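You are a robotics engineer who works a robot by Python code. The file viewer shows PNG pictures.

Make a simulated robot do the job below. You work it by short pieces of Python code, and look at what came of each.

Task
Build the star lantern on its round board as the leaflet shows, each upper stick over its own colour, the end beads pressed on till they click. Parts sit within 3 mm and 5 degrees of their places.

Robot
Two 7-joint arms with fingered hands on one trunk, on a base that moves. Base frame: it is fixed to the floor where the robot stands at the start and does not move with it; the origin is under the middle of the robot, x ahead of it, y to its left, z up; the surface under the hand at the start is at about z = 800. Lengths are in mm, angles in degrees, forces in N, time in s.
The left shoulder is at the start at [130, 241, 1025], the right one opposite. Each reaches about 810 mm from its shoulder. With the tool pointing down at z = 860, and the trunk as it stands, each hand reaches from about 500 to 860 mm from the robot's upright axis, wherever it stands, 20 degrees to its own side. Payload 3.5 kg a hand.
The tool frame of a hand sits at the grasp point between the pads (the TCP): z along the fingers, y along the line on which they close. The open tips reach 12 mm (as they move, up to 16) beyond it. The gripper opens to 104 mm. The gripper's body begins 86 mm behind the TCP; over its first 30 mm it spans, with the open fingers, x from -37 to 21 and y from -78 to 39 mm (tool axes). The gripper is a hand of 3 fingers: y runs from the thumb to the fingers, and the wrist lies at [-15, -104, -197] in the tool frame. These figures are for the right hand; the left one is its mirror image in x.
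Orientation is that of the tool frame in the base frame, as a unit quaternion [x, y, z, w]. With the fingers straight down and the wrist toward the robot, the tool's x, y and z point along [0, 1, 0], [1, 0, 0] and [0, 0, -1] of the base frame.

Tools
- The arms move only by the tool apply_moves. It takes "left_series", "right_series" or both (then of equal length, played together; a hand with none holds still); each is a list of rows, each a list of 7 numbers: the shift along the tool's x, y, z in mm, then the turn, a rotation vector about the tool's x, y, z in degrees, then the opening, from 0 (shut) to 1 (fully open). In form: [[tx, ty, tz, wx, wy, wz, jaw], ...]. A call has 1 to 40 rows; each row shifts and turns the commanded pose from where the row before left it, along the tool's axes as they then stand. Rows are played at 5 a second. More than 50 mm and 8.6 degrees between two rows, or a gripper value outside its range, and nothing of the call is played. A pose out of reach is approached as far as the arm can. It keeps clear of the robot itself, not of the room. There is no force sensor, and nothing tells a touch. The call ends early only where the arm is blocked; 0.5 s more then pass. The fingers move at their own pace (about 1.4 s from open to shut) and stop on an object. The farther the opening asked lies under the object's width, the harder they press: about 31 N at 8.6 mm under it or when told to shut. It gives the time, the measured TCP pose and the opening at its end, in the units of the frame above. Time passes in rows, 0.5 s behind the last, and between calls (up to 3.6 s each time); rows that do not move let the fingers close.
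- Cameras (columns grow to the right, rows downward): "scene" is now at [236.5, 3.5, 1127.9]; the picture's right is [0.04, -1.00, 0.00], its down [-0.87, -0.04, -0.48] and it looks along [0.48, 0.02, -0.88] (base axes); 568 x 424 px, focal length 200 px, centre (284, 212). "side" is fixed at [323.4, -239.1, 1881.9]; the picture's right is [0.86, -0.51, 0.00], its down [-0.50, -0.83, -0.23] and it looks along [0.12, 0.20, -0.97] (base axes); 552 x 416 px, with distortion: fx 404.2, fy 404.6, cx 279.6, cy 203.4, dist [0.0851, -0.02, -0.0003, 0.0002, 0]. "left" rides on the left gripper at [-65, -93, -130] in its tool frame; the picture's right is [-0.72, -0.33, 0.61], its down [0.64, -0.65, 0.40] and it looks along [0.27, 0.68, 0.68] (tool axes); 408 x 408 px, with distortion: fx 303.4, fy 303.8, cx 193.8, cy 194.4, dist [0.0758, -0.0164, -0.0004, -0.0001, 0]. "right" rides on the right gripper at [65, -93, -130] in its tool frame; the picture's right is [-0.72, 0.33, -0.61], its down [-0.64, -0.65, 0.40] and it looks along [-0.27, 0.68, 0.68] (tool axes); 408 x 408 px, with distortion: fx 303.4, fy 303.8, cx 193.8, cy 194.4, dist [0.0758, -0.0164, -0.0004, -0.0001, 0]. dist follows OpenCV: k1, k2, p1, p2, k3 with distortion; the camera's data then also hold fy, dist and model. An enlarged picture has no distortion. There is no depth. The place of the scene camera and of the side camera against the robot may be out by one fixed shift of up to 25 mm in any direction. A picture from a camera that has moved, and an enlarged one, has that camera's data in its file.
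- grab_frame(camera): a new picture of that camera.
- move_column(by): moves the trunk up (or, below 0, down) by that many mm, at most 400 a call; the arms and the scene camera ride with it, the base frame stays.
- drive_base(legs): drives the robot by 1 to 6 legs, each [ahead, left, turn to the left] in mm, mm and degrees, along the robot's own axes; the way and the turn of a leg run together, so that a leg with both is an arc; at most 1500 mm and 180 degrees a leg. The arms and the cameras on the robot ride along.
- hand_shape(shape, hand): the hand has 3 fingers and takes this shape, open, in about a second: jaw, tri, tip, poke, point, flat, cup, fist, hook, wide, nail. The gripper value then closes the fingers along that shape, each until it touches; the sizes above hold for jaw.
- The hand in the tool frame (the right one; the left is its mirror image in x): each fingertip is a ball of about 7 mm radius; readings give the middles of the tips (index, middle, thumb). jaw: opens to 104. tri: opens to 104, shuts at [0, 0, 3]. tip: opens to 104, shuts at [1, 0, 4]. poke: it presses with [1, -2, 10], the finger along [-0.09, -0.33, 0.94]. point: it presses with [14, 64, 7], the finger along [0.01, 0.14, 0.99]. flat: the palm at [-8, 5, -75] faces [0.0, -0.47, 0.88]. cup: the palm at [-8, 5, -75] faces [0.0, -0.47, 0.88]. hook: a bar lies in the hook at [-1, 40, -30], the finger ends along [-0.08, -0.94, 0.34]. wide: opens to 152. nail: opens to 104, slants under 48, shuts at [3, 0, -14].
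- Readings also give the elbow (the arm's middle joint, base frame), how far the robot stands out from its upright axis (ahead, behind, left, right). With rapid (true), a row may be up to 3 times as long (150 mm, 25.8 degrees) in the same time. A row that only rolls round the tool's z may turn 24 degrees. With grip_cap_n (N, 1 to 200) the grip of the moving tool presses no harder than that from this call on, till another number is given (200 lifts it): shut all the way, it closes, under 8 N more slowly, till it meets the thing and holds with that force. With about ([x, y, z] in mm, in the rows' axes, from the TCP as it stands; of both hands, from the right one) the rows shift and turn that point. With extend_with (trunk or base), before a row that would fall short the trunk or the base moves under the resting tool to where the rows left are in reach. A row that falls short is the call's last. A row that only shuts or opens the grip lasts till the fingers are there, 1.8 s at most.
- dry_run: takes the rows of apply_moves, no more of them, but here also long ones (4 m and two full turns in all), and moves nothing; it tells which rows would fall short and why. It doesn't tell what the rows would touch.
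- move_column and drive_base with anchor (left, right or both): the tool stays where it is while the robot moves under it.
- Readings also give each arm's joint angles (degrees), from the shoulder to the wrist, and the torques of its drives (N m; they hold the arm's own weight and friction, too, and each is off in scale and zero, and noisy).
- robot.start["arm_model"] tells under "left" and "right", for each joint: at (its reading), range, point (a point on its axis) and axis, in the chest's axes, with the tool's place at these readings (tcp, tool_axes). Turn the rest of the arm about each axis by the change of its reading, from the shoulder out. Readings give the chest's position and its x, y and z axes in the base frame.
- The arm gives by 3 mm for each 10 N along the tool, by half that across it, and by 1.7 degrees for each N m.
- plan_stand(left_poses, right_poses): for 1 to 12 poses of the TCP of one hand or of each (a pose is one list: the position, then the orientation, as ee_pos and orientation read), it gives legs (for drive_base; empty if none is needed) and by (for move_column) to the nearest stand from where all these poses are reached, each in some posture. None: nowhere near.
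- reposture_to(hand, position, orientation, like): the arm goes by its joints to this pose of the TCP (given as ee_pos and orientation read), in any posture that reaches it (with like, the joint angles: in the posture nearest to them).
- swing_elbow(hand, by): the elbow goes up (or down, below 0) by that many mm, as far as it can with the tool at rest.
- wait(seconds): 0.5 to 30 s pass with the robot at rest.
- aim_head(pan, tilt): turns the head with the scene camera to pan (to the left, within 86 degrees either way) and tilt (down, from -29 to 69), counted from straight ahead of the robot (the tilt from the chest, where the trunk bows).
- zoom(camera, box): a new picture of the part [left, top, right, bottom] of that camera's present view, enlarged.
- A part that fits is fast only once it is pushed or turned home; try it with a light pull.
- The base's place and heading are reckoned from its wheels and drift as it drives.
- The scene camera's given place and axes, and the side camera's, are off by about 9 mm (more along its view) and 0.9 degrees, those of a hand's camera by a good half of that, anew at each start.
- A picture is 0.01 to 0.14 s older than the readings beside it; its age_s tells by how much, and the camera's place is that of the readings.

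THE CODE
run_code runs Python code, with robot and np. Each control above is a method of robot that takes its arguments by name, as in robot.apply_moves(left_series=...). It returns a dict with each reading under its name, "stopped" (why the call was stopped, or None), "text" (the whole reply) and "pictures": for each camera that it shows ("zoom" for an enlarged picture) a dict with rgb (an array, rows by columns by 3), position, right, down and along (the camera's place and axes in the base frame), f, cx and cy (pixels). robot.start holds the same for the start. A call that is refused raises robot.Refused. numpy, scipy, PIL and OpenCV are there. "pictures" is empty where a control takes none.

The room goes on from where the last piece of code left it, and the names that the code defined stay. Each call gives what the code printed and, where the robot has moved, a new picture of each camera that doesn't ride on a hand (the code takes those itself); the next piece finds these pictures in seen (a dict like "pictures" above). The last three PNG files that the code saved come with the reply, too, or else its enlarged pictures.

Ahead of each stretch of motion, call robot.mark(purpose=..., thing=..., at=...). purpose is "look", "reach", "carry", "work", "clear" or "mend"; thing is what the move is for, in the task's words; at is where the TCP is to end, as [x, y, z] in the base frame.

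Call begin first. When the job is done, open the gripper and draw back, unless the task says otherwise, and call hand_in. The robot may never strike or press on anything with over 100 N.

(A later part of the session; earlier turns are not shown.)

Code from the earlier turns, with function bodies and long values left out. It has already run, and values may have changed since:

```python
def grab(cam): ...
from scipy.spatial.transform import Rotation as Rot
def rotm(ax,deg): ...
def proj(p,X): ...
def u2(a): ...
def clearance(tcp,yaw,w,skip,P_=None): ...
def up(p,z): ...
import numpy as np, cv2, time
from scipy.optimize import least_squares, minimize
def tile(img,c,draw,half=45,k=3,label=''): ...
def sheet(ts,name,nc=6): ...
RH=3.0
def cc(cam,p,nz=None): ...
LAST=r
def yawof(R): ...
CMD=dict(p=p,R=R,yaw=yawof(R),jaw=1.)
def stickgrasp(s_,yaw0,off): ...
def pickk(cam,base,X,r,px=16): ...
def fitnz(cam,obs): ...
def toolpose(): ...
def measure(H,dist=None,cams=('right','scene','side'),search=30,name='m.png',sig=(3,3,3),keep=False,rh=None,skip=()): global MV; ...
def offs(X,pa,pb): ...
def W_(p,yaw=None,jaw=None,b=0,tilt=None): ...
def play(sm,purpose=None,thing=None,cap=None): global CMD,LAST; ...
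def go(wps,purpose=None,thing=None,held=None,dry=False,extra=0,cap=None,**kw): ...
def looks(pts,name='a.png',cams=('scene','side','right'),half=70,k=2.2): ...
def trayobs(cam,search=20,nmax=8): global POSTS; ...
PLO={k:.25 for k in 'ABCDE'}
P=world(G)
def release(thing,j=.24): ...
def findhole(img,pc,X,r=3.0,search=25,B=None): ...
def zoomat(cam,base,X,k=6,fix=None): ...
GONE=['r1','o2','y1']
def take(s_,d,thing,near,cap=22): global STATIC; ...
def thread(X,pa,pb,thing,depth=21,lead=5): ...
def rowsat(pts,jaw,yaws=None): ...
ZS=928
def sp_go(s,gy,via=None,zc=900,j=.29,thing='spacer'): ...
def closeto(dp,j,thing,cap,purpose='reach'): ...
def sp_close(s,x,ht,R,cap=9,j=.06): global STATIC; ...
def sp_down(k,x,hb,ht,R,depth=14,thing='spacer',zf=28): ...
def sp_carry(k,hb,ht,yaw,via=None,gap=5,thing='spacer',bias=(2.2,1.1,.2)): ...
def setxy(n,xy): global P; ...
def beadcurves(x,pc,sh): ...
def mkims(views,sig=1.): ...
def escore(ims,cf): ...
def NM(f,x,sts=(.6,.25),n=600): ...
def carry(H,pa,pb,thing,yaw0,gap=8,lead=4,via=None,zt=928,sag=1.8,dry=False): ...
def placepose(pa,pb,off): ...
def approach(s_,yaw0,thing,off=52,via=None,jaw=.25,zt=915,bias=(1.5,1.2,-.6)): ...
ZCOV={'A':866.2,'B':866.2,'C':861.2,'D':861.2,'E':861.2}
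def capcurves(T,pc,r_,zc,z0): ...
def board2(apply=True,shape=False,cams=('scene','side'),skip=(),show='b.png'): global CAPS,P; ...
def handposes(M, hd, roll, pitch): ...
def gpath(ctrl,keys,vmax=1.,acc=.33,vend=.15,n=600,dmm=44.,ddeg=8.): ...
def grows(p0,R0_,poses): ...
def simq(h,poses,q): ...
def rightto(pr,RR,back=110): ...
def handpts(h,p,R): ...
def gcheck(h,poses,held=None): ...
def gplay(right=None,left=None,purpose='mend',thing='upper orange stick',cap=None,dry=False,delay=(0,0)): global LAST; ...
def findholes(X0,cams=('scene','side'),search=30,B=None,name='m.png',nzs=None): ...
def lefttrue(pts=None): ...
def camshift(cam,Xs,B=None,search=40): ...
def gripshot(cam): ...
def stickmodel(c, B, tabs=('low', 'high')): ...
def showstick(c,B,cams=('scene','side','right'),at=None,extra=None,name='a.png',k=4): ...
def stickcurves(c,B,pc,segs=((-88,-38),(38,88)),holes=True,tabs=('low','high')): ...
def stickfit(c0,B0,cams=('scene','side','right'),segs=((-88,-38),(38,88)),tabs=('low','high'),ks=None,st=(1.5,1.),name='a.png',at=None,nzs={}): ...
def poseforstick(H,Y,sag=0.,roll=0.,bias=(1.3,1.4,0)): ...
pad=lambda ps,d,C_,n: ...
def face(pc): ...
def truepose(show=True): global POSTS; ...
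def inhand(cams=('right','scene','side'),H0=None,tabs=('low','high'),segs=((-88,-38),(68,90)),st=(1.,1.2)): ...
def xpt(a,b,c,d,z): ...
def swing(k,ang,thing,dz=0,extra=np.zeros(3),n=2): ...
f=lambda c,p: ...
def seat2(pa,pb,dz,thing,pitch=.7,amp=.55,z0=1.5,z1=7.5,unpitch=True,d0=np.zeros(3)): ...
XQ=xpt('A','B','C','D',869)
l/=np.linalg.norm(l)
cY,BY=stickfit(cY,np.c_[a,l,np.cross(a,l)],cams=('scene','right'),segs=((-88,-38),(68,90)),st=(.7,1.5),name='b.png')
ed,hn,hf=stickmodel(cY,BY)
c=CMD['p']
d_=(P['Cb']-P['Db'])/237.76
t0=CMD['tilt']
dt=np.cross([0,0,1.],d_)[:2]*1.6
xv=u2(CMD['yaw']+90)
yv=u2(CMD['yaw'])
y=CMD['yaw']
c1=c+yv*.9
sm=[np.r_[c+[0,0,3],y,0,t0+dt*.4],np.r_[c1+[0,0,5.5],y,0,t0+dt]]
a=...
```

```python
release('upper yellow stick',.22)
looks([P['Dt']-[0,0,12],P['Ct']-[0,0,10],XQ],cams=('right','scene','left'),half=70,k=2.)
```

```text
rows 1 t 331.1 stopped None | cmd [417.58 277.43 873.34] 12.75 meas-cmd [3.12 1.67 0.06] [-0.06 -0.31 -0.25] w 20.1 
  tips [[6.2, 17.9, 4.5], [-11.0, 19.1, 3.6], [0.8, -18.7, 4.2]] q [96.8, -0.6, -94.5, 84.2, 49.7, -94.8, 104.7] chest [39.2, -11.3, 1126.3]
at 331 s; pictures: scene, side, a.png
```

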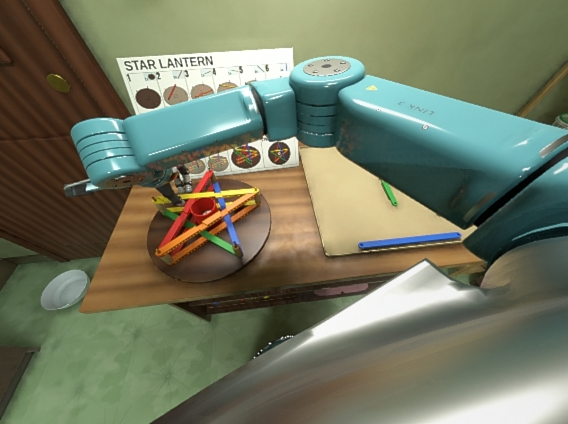

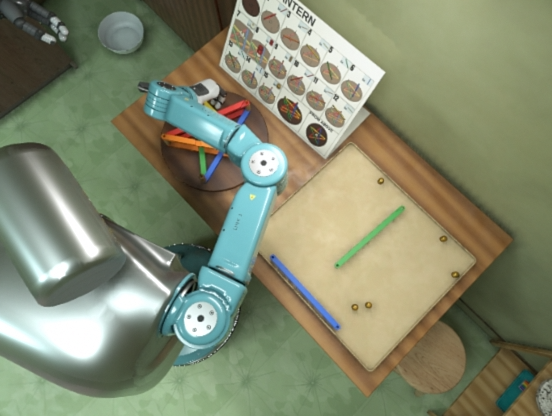

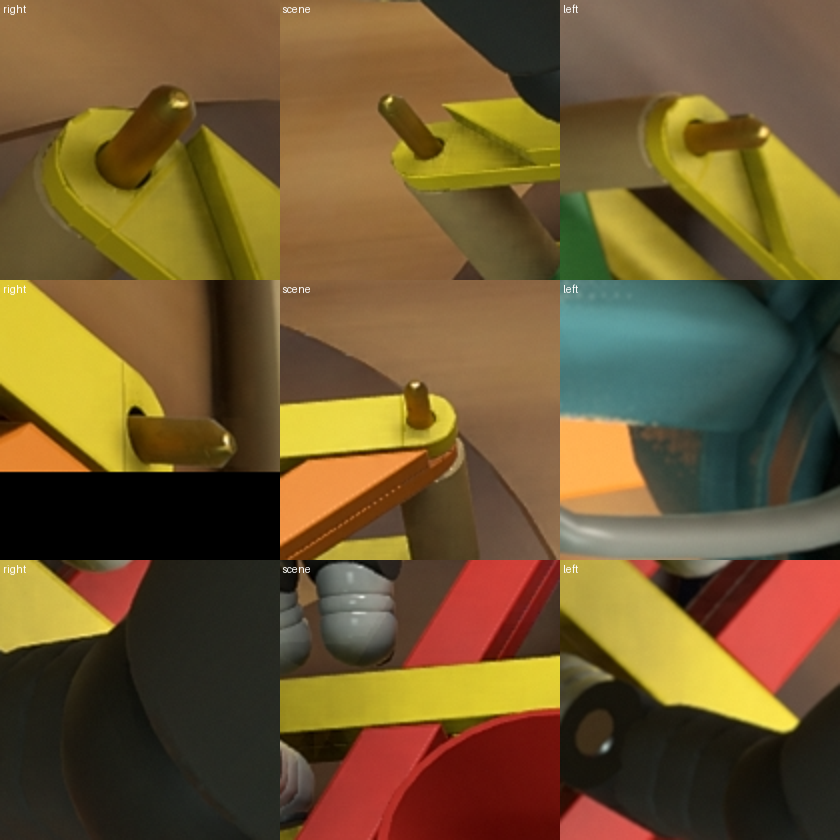

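```python
ZCOV.update(C=871.2,D=866.2);PLO['C']=.88;PLO['D']=.80
def approach(s_,yaw0,thing,off=52,via=None,jaw=.25,zt=915,bias=(1.,1.,-.6)):
    gp,gy=stickgrasp(s_,yaw0,off);print(gp,gy,clearance(gp,gy,jaw*104,GONE+[s_]))
    c=CMD['p'];g=up(gp,819.3)-np.array(bias)
    go([W_(up(c,898),jaw=CMD['jaw'],b=8),W_(up(c,ZS),tilt=[0,0],b=26)]+(via or [])+[W_(up(g,zt),gy,jaw,b=60),W_(g,gy,jaw)],'reach',thing,vend=6)
    tp,tR=truepose();d=up(gp,817.6)-tp;print('to go',d,'tool',d@tR,'yaw err',(yawof(tR)-gy+180)%360-180)
    return d-(d@tR[:,0])*tR[:,0]*(1 if abs(d@tR[:,0])<2.5 else 0)
d=approach('g1',-80,'upper green stick',off=54,via=[W_([510,20,ZS],0,b=120)])
x=board2()
def seated(pa,pb,tabs,cams=('scene','side'),name='a.png',segs=((-88,-40),(40,88))):
    c=up((P[pa+'t']+P[pb+'t'])/2,866.2);a=(P[pa+'t']-P[pb+'t'])/237.76;l=np.cross([0,0,1.],a)
    o=trayobs('scene');nz=fitnz('scene',o)[0] if len(o)>=2 else None
    c,B=stickfit(c,np.c_[a,l,[0,0,1.]],cams=cams,segs=segs,tabs=tabs,st=(.7,.8),name=name,nzs={'scene':nz})
    print(pa,(c+118.88*B[:,0]-up(P[pa+'t'],866.2)).round(2),pb,(c-118.88*B[:,0]-up(P[pb+'t'],866.2)).round(2))
seated('D','C',('low','high'))
```

```text
[ 659.5 -226.7  804.5] -81.28806276511733 (np.float64(86.9), 't', 'k1')
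rows 24 t 336.4 stopped None | cmd [ 658.54 -227.66  819.9 ] -81.29 meas-cmd [ 1.16  0.96 -1.7 ] [ 0.35 -0.09  0.12] w 23.0 
  tips [[5.8, 20.3, 3.7], [-10.8, 20.5, 4.0], [-0.2, -20.8, 3.8]] q [92.5, 62.2, -97.7, 85.6, 62.5, -101.7, 138.2] chest [39.0, -11.3, 1126.8]
static ['g1f', 'g1n'] [ 0.15  1.57  0.09  0.01 -0.01 -0.12] 0.1 true [ 659.8  -226.61  817.5 ] true-cmd [ 1.26  1.05 -2.4 ] true-read [ 0.1   0.09 -0.7 ]
to go [-0.3 -0.1  0.1] tool [-0.3  0.  -0.1] yaw err -0.00039183715719559586
scene nz [ 0.  -0.1 -0.1  0.   0.   0. ] ['g1n', 'b2n', 'b2f']
board2 [-0.03 -0.01] deg 0.01 [  2.27 878.89]
shift [ 0.17 -0.74 -1.31] roll,pitch,yaw -1.1753130819081932 -0.15639034797322213 0.08324616986339288
D [ 0.5  0.3 -1. ] C [ 0.9  0.3 -1.6]
at 336 s; pictures: scene, side, b.png, a.png
```

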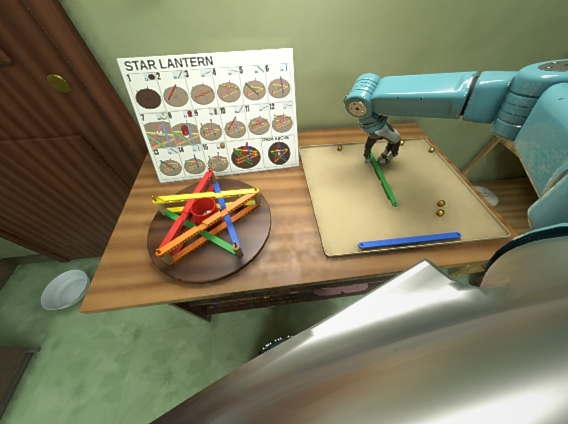

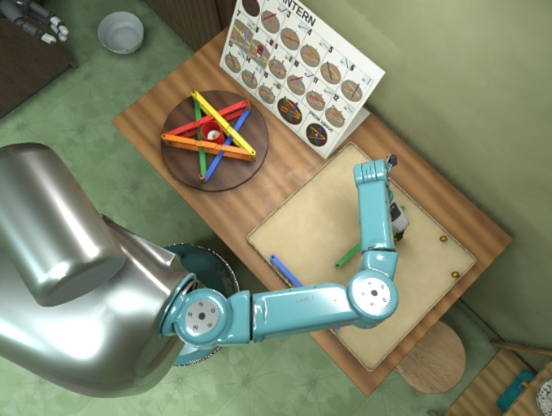

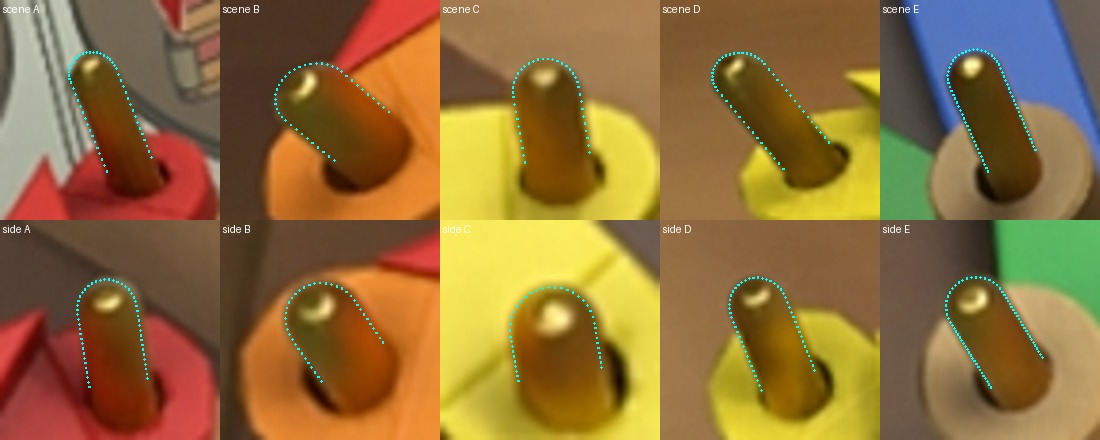

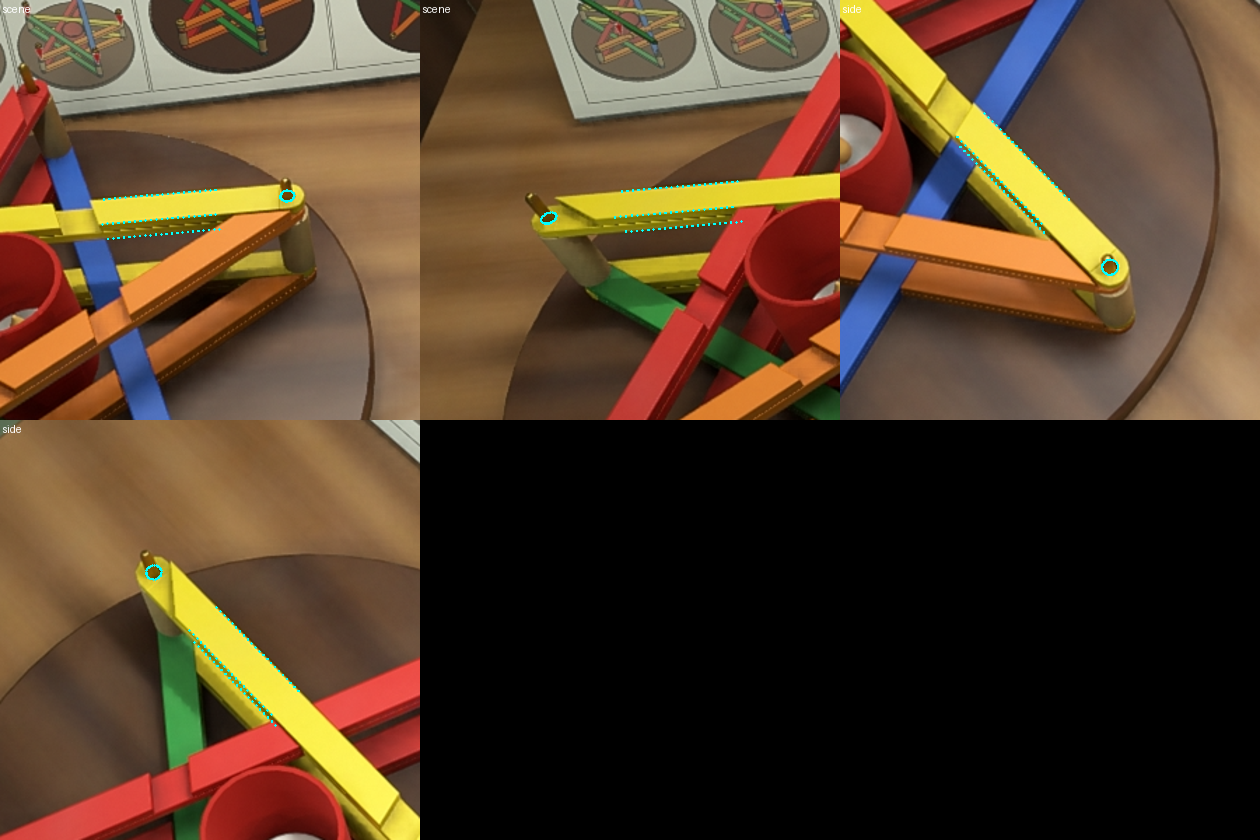

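```python
X,H=take('g1',d,'upper green stick','f',cap=20)
H,rv=inhand(H0=H)
```

```text
rows 2 t 337.8 stopped None | cmd [ 658.54 -227.68  820.  ] -81.29 meas-cmd [ 0.96  0.78 -2.  ] [0.34 0.03 0.12] w 8.4 
  tips [[4.8, 12.1, 3.9], [-11.3, 11.1, 4.4], [0.9, -11.0, 3.4]] q [92.5, 62.2, -97.7, 85.6, 62.6, -101.8, 138.2] chest [39.1, -11.4, 1126.7]
  right ['h0', 'h1'] max 0.1 [ 0.44  1.58 -0.15  0.01 -0.01 -0.1 ]
  scene ['A', 'B', 'C', 'D', 'E', 'b2n', 'b2f', 'h1'] max 4.5 [-0.02 -0.14 -0.26  0.    0.01  0.01]
  side ['B', 'C', 'D', 'E', 'h1'] max 3.3 [0. 0. 0. 0. 0. 0.]
  world [[724.27, -219.52, 810.54], [488.15, -247.32, 814.61]] sd [[0.29, 1.82, 2.59], [0.22, 0.18, 0.44]] 
  tool [[64.46, 4.08, 7.33], [-173.14, -4.32, 3.15]]
static [] [0. 0. 0. 0. 0. 0.] 0 true [ 659.29 -228.4   817.22] true-cmd [ 0.75 -0.72 -2.79] true-read [-0.21 -1.5  -0.78]
shift [0.41 1.54 0.15] roll,pitch,yaw -1.4390243518890364 0.913356527458276 -0.9923894701776259
mid-plane at grip [0.  1.2 8.2] roll,pitch,yaw [-1.4 -0.7  3. ] H [[64.83070262160062, 4.634067252730353, 9.044657704835728], [-172.51151500462345, -8.048358469618996, 1.1297723573943235]]
at 338 s; pictures: scene, side, m.png, a.png
```

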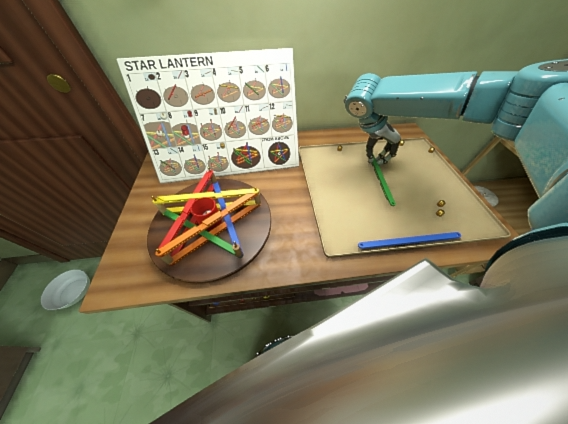

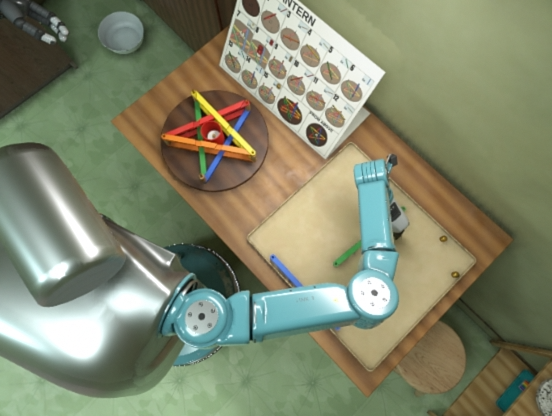

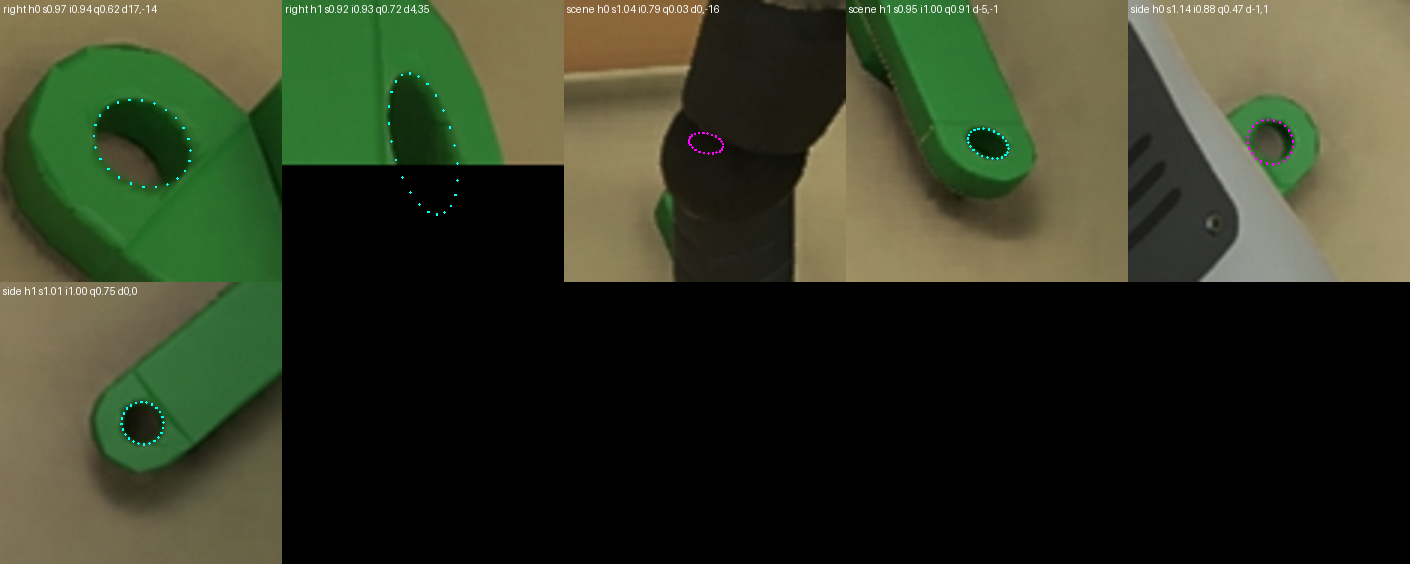

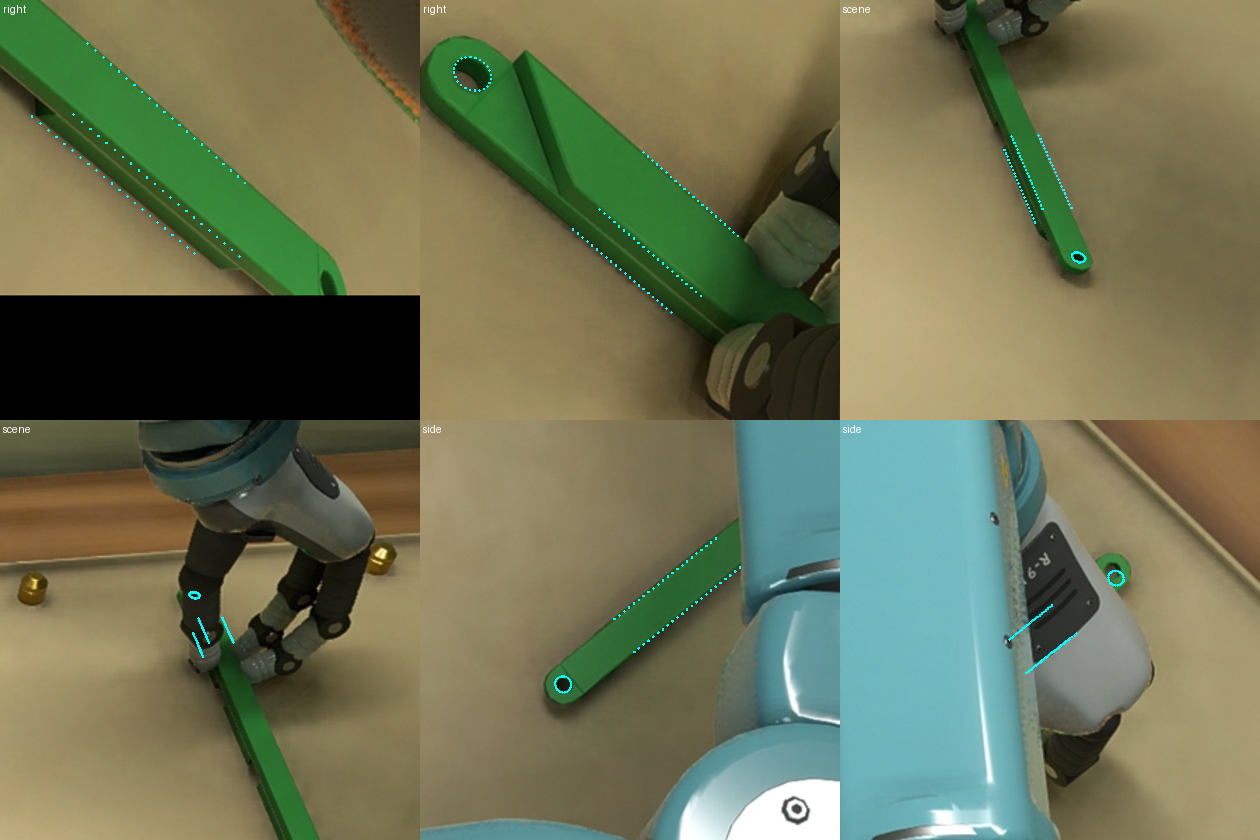

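```python
c=CMD['p'];play(rowsat([c+[0,0,z] for z in (3,10,20,29,33)],0),'carry','upper green stick')
H0=np.array([[64.5,3,5.3],[-173.1,-3,9]])
X,H=measure(H0,237.8,search=70,sig=(3,5,6))
Hk=H.copy();_,rv=inhand(H0=H,st=(1.,2.))
for via in (None,[W_([520,-40,928],30,b=150)],[W_([540,-80,928],20,b=150),W_([420,110,928],95,b=80)]):
    try: _=carry(Hk,'E','D','upper green stick',155,gap=10,lead=3,sag=.5,dry=True,via=via)
    except Exception as ex: print(ex)
```

```text
rows 5 t 339.1 stopped None | cmd [ 658.54 -227.68  853.  ] -81.29 meas-cmd [0.56 0.18 0.2 ] [ 0.35 -0.09  0.12] w 7.6 
  tips [[4.8, 12.1, 3.9], [-11.3, 11.1, 4.4], [-0.1, -11.5, 2.9]] q [95.6, 63.7, -95.6, 87.8, 63.1, -106.3, 136.5] chest [39.1, -11.3, 1126.7]
  right ['h0', 'h1'] max 0.1 [ 0.38 -0.14  0.41 -0.    0.03  0.01]
  scene ['B', 'C', 'D', 'E', 'b2n', 'b2f', 'h1'] max 3.8 [ 0.17 -0.01 -0.29 -0.01  0.02  0.  ]
  side ['B', 'C', 'D', 'E'] max 3.1 [0. 0. 0. 0. 0. 0.]
  world [[723.76, -219.45, 845.81], [487.45, -245.87, 845.09]] sd [[0.66, 3.11, 4.6], [0.56, 0.44, 0.63]] 
  tool [[64.77, 1.84, 7.92], [-172.81, -8.38, 8.24]]
static [] [0. 0. 0. 0. 0. 0.] 0 true [ 658.95 -226.58  851.2 ] true-cmd [ 0.41  1.1  -1.8 ] true-read [-0.15  0.92 -2.  ]
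shift [ 0.14 -0.83  2.23] roll,pitch,yaw 0.26295767659755453 0.5209436253305664 -0.31902813139426356
mid-plane at grip [0.  0.2 7.6] roll,pitch,yaw [0.3 0.8 2.8] H [[64.76758395836765, 3.3277585679602675, 6.769170067642238], [-172.75862249052585, -8.191779278585491, 4.920089809882848]]
[332.9 185.6 906.4] 157.78521494382898 [-0.  0.]
DRY 36 every row is in reach [121.5 119.  124.2 142.9  42. ]
[332.9 185.6 906.4] 157.78521494382898 [-0.  0.]
DRY 36 every row is in reach [116.1 118.4 124.2 138.4  36.1]
[332.9 185.6 906.4] 157.78521494382898 [-0.  0.]
DRY 36 every row is in reach [120.3 121.3 124.2 144.5  33.6]
at 339 s; pictures: scene, side, m.png, a.png
```

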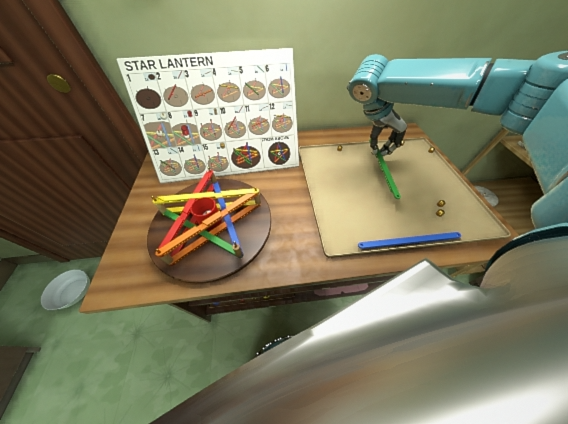

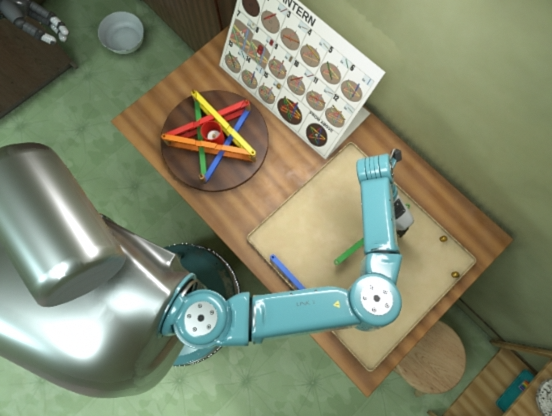

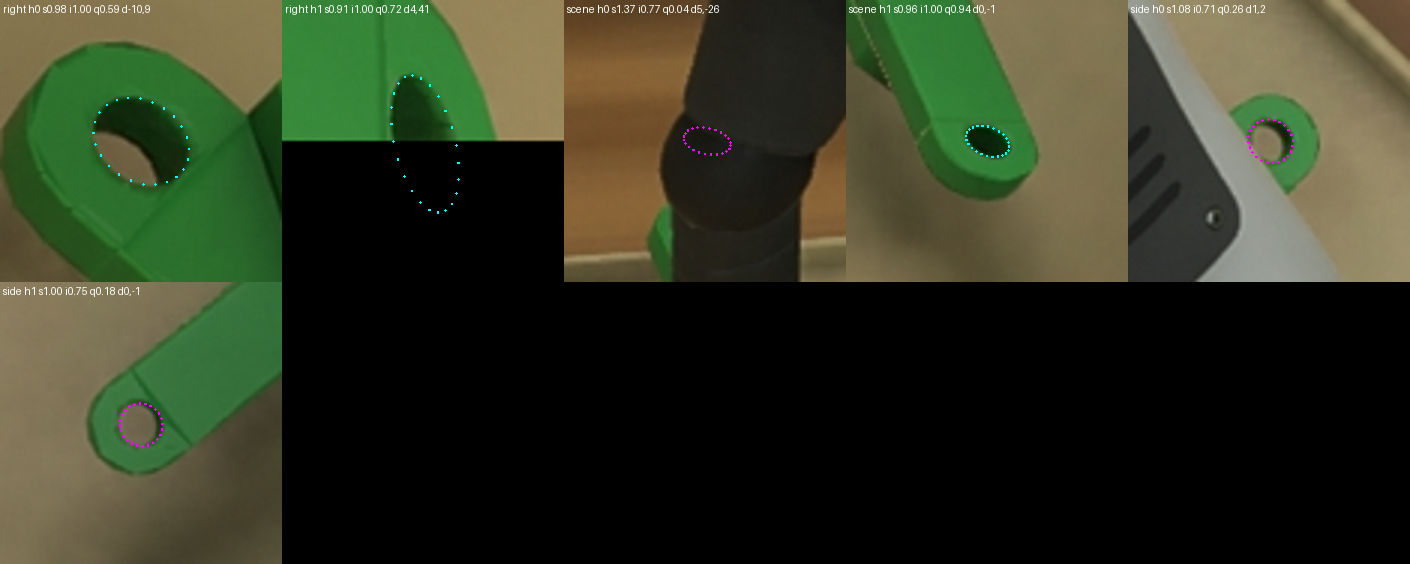

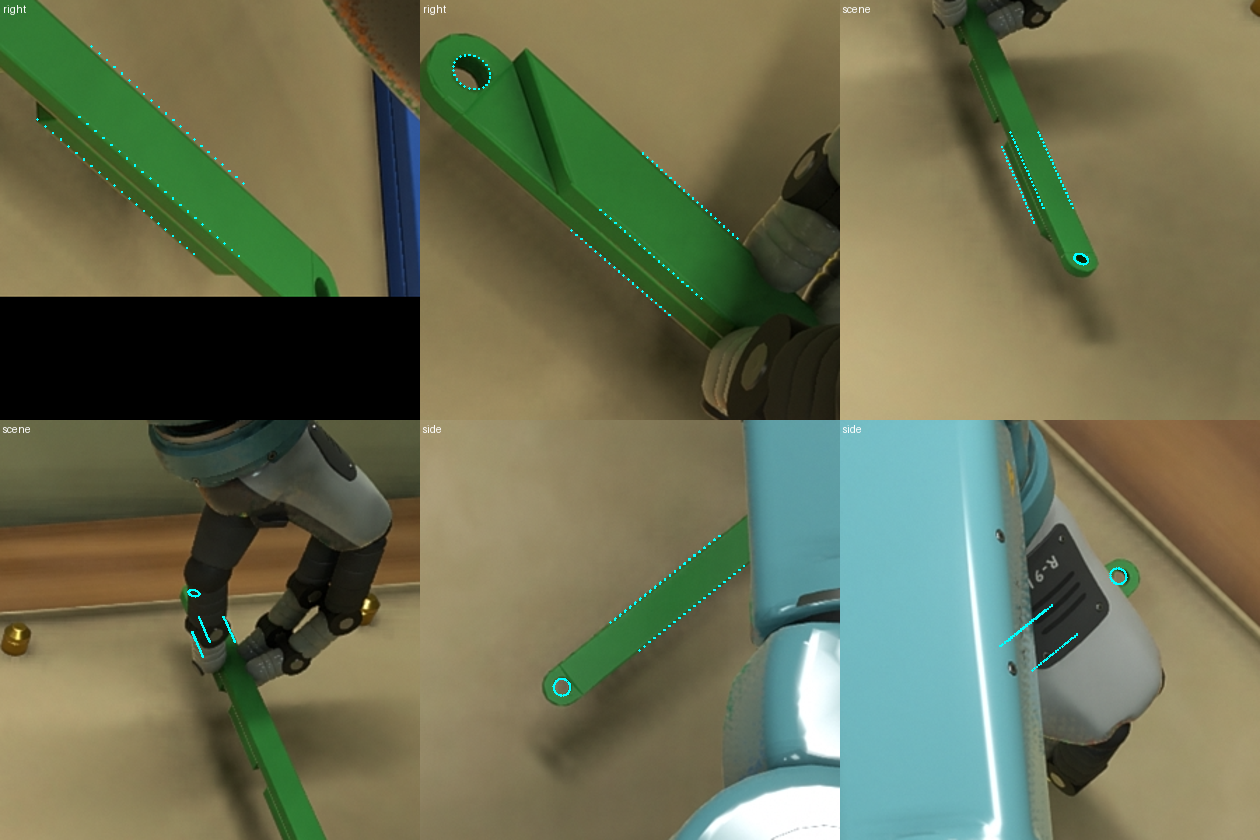

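```python
H=carry(np.array([[64.8,2.2,6.8],[-172.8,-5.5,4.9]]),'E','D','upper green stick',155,gap=10,lead=2,sag=1.)
print(LAST['right_width'])
X,H=measure(H,237.8,cams=('right','scene','side'),search=70,sig=(3,5,6))
e=offs(X,'E','D')
```

```text
[333.8 185.2 903.9] 157.17681950446678 [ 0.2 -0.1]
rows 36 t 346.7 stopped None | cmd [333.84 185.24 903.95] 157.18 meas-cmd [ 2.86  1.26 -0.55] [ 0.02 -0.21 -0.18] w 7.6 
  tips [[4.8, 10.9, 4.0], [-11.3, 11.1, 4.4], [-0.1, -11.5, 2.9]] q [96.9, 21.0, -88.2, 92.5, 116.5, -69.3, -59.2] chest [39.2, -11.3, 1127.0]
7.6
  right ['E', 'h0'] max 2.9 [-0.44 -0.63  0.1  -0.04  0.02 -0.01]
  scene ['B', 'C', 'D', 'b2f', 'b2n', 'h0', 'h1'] max 2.9 [ 0.03  0.04 -0.21  0.01  0.01 -0.01]
  side ['B', 'C', 'E', 'h0', 'h1'] max 3.1 [0. 0. 0. 0. 0. 0.]
  world [[308.6, 127.27, 897.24], [408.57, 342.99, 893.44]] sd [[0.16, 0.15, 0.47], [0.17, 0.18, 0.44]] 
  tool [[64.77, 2.57, 5.98], [-172.84, -5.09, 10.81]]
hole - post tip [[1.21, 0.81, 17.03], [2.35, 0.28, 13.24]]
at 347 s; pictures: scene, side, m.png
```

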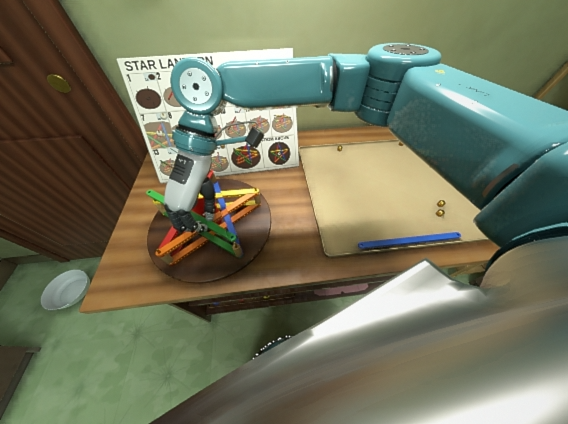

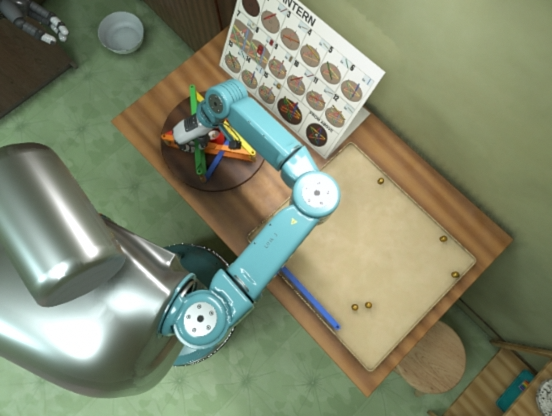

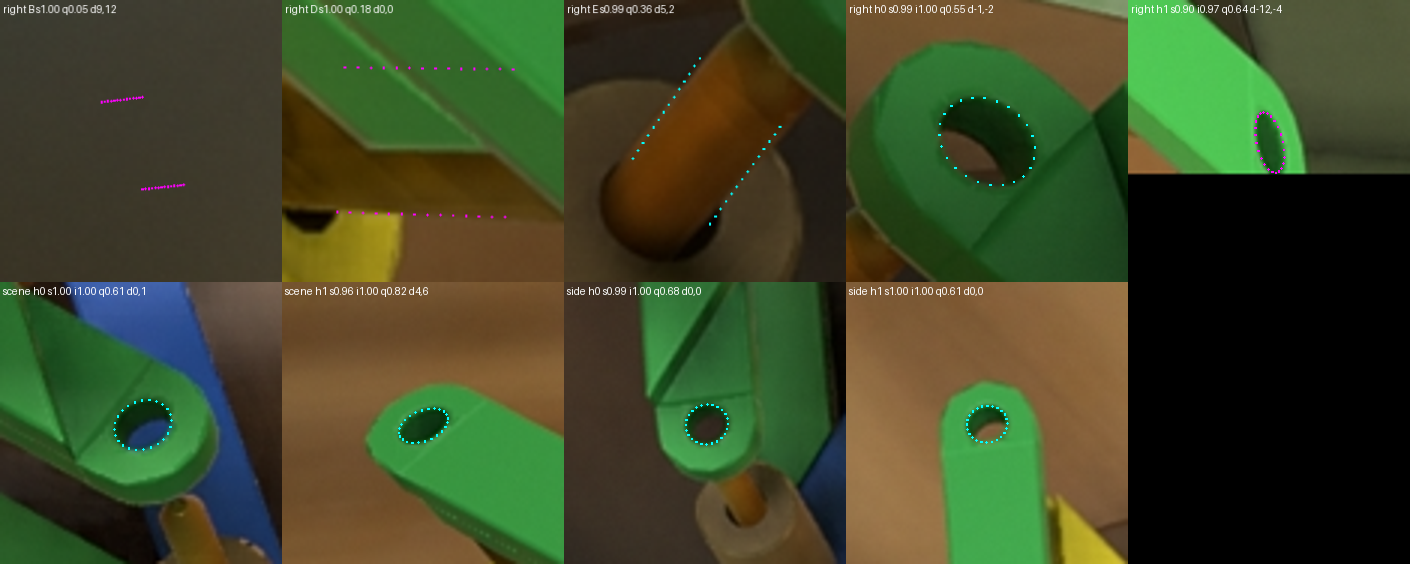

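```python
thread(X,'E','D','upper green stick',depth=15.3,lead=1.5)
looks([P['Et']-[0,0,3],P['Dt']-[0,0,3]],cams=('right','scene','side','left'),half=60,k=2.5)
```

```text
[-1.6 -0.7 -2.7] 157.47848465523134 [ 0.7 -0.3]
rows 6 t 348.1 stopped None | cmd [332.28 184.51 885.25] 157.48 meas-cmd [1.92 0.69 2.85] [ 0.15 -0.1  -0.07] w 7.4 
  tips [[5.1, 10.2, 3.7], [-11.4, 10.7, 4.1], [-0.7, -11.5, 2.5]] q [94.9, 21.2, -88.6, 92.7, 115.0, -68.1, -60.5] chest [38.8, -11.7, 1127.2]
at 348 s; pictures: scene, side, a.png
```

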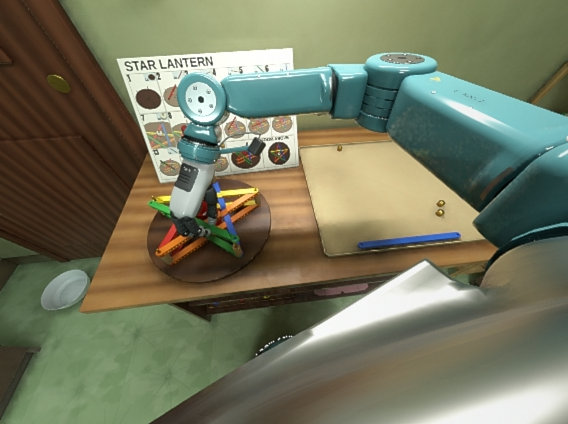

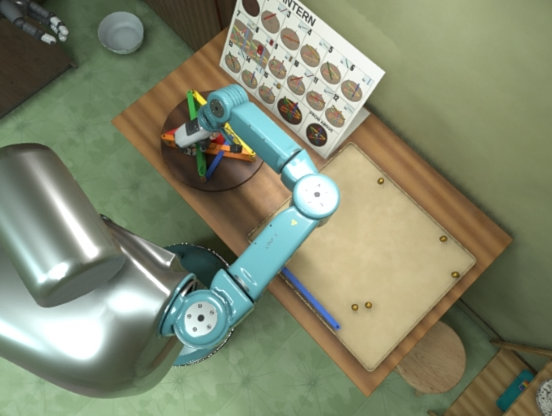

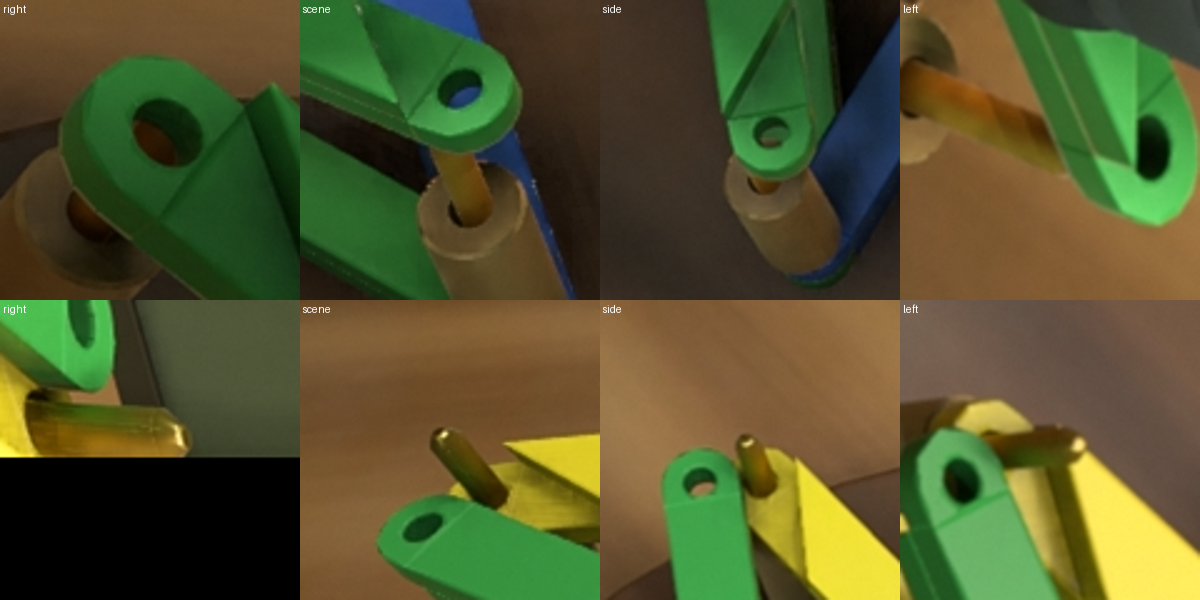

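```python
c=CMD['p'];play(rowsat([c+[0,0,z] for z in (4,10,15,17)],0),'mend','upper green stick')
H0=np.array([[64.8,-1,4.5],[-172.8,3,12]])
X,H=measure(H0,237.8,cams=('right','scene','side'),search=75,sig=(3,6,7))
e=offs(X,'E','D')
_,rv=inhand(H0=H,st=(1.,2.))
```

```text
rows 4 t 349.2 stopped None | cmd [332.28 184.51 902.25] 157.48 meas-cmd [ 1.62  1.79 -1.35] [-0.07  0.02 -0.07] w 3.6 
  tips [[7.0, 7.6, 3.1], [-10.8, 10.9, 5.5], [-0.2, -5.0, 0.5]] q [96.1, 21.1, -87.5, 92.9, 115.7, -69.3, -59.4] chest [39.0, -11.4, 1127.0]
  right ['D', 'E'] max 1.2 [-0.31 -0.17 -0.   -0.01  0.04  0.02]
  scene ['B', 'C', 'b2f', 'b2n'] max 1.1 [ 0.16 -0.04 -0.38  0.    0.01 -0.01]
  side ['B', 'C'] max 2.2 [0. 0. 0. 0. 0. 0.]
  world [[309.95, 126.12, 895.65], [397.57, 347.14, 890.91]] sd [[5.62, 2.99, 6.99], [5.62, 2.99, 6.99]] 
  tool [[64.55, -1.21, 4.52], [-173.1, 2.71, 11.94]]
hole - post tip [[2.56, -0.35, 15.45], [-8.65, 4.43, 10.7]]
static [] [0. 0. 0. 0. 0. 0.] 0 true [334.65 185.9  899.91] true-cmd [ 2.36  1.39 -2.33] true-read [ 0.75 -0.4  -0.99]
shift [-0.7  -0.02 -1.13] roll,pitch,yaw 8.600287884734552 0.2805790335802134 -1.3295239124633866
mid-plane at grip [0.  1.1 9.4] roll,pitch,yaw [8.7 2.6 0.2] H [[63.835551740759776, 1.5262771589752127, 6.48067119871914], [-173.9027986270308, 0.7857000173039775, 12.375237331938372]]
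at 349 s; pictures: scene, side, m.png, a.png
```

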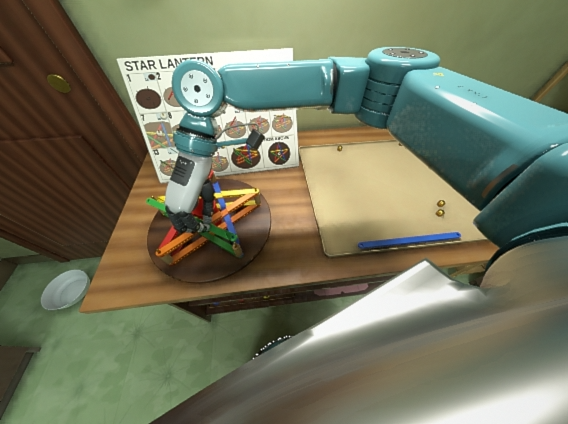

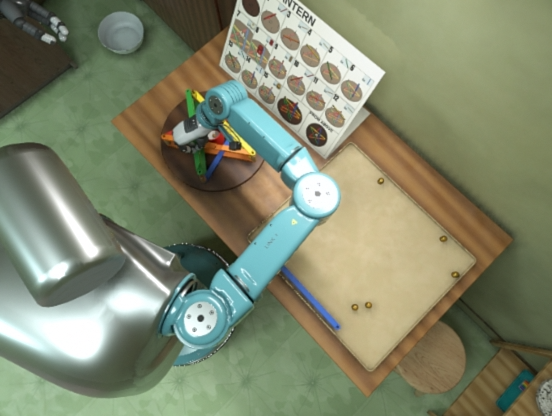

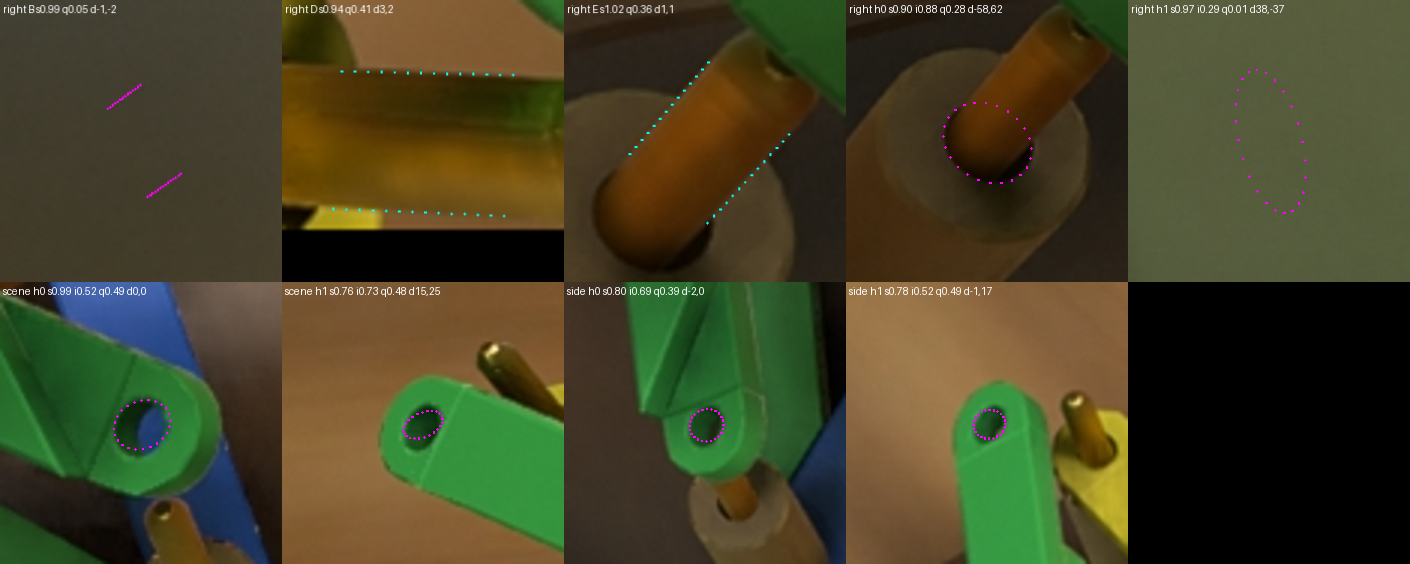

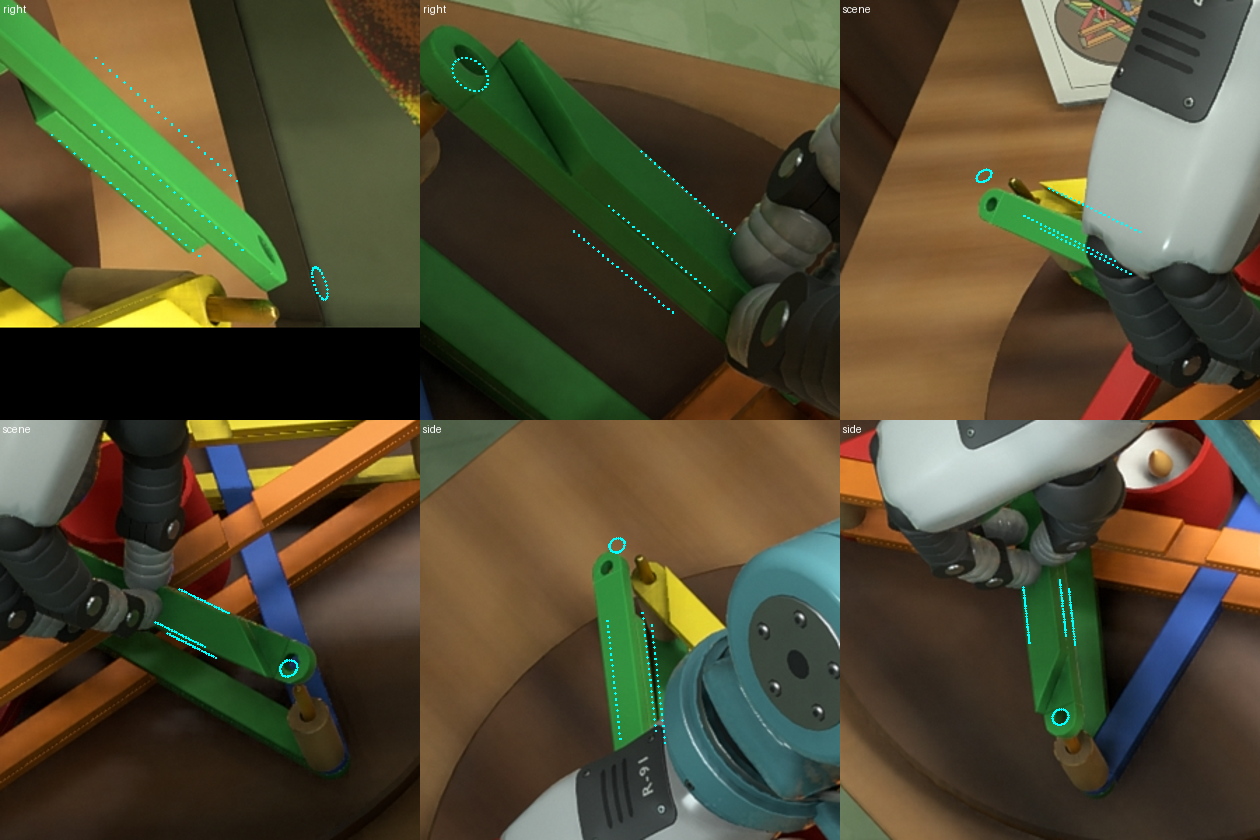

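```python
obs={}
def clicked(cam,X,search=70,B=None):
    b=grab(cam);z=zoomat(cam,b,X,k=pickk(cam,b,X,3,12));d=findhole(z['rgb'],cc(cam,z),X,RH,search,B=B);return cc(cam,z),d,z
a=(P['Et']-P['Dt'])/237.76;l=np.cross([0,0,1.],a);B0_=np.c_[a,l,[0,0,1.]]@rotm([1,0,0],25)
print(B0_.round(2),u2(CMD['yaw']))
res2=[];ts=[]
for X0 in (np.array([309.5,126,894.]),np.array([396,344,880.])):
    ob=[clicked(cam,X0,50,B0_) for cam in ('scene','side')]
    s=least_squares(lambda x:np.concatenate([proj(pc,x)[0]-d['uv'] for pc,d,z in ob]),X0);res2.append(s.x);print(s.x,s.fun)
    for pc,d,z in ob: ts.append(tile(z['rgb'],d['uv'],[(d['uv']+d['E'][::2],(0,255,255))],half=60,k=2))
sheet(ts,'b.png');print(np.linalg.norm(res2[0]-res2[1]))
u=B0_[:,2];A_=res2[0];B_=res2[1]-5*u;a=(A_-B_)/np.linalg.norm(A_-B_);l=np.cross(u,a);l/=np.linalg.norm(l)
cG,BG=stickfit((A_+B_)/2,np.c_[a,l,np.cross(a,l)],cams=('right','scene','side'),segs=((-88,-38),(68,90)),st=(1,3))
tp,tR=truepose();ct=(cG-tp)@tR;at=BG[:,0]@tR
print('mid at grip',ct-at*ct[0]/at[0],np.degrees(Rot.from_matrix(tR.T@BG@np.diag([1,-1,-1])).as_rotvec()),cG+118.88*BG[:,0],cG-118.88*BG[:,0],BG.round(2))
```

```text
[[-0.4  0.8 -0.4]
 [-0.9 -0.4  0.2]
 [ 0.   0.4  0.9]] [-0.9  0.4  0. ]
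[308.8 125.8 897.2] [ 0.2  0.1 -0.1 -0.2]
[393.6 345.9 880.1] [-0.8  0.   0.9  0.6]
236.56593403965394
shift [-0.69 -0.12 -0.76] roll,pitch,yaw 2.1941758063191474 -0.15892081448627615 0.013082669730020981
static [] [0. 0. 0. 0. 0. 0.] 0 true [334.65 185.9  899.91] true-cmd [ 2.36  1.39 -2.33] true-read [ 0.75 -0.4  -0.99]
mid at grip [0.  1.8 9.3] [27.2  5.7 -2.4] [308.9 125.9 896.8] [396.2 345.9 874.4] [[-0.4  0.8 -0.4]
 [-0.9 -0.3  0.2]
 [ 0.1  0.5  0.9]]
at 349 s; pictures: b.png, a.png
```

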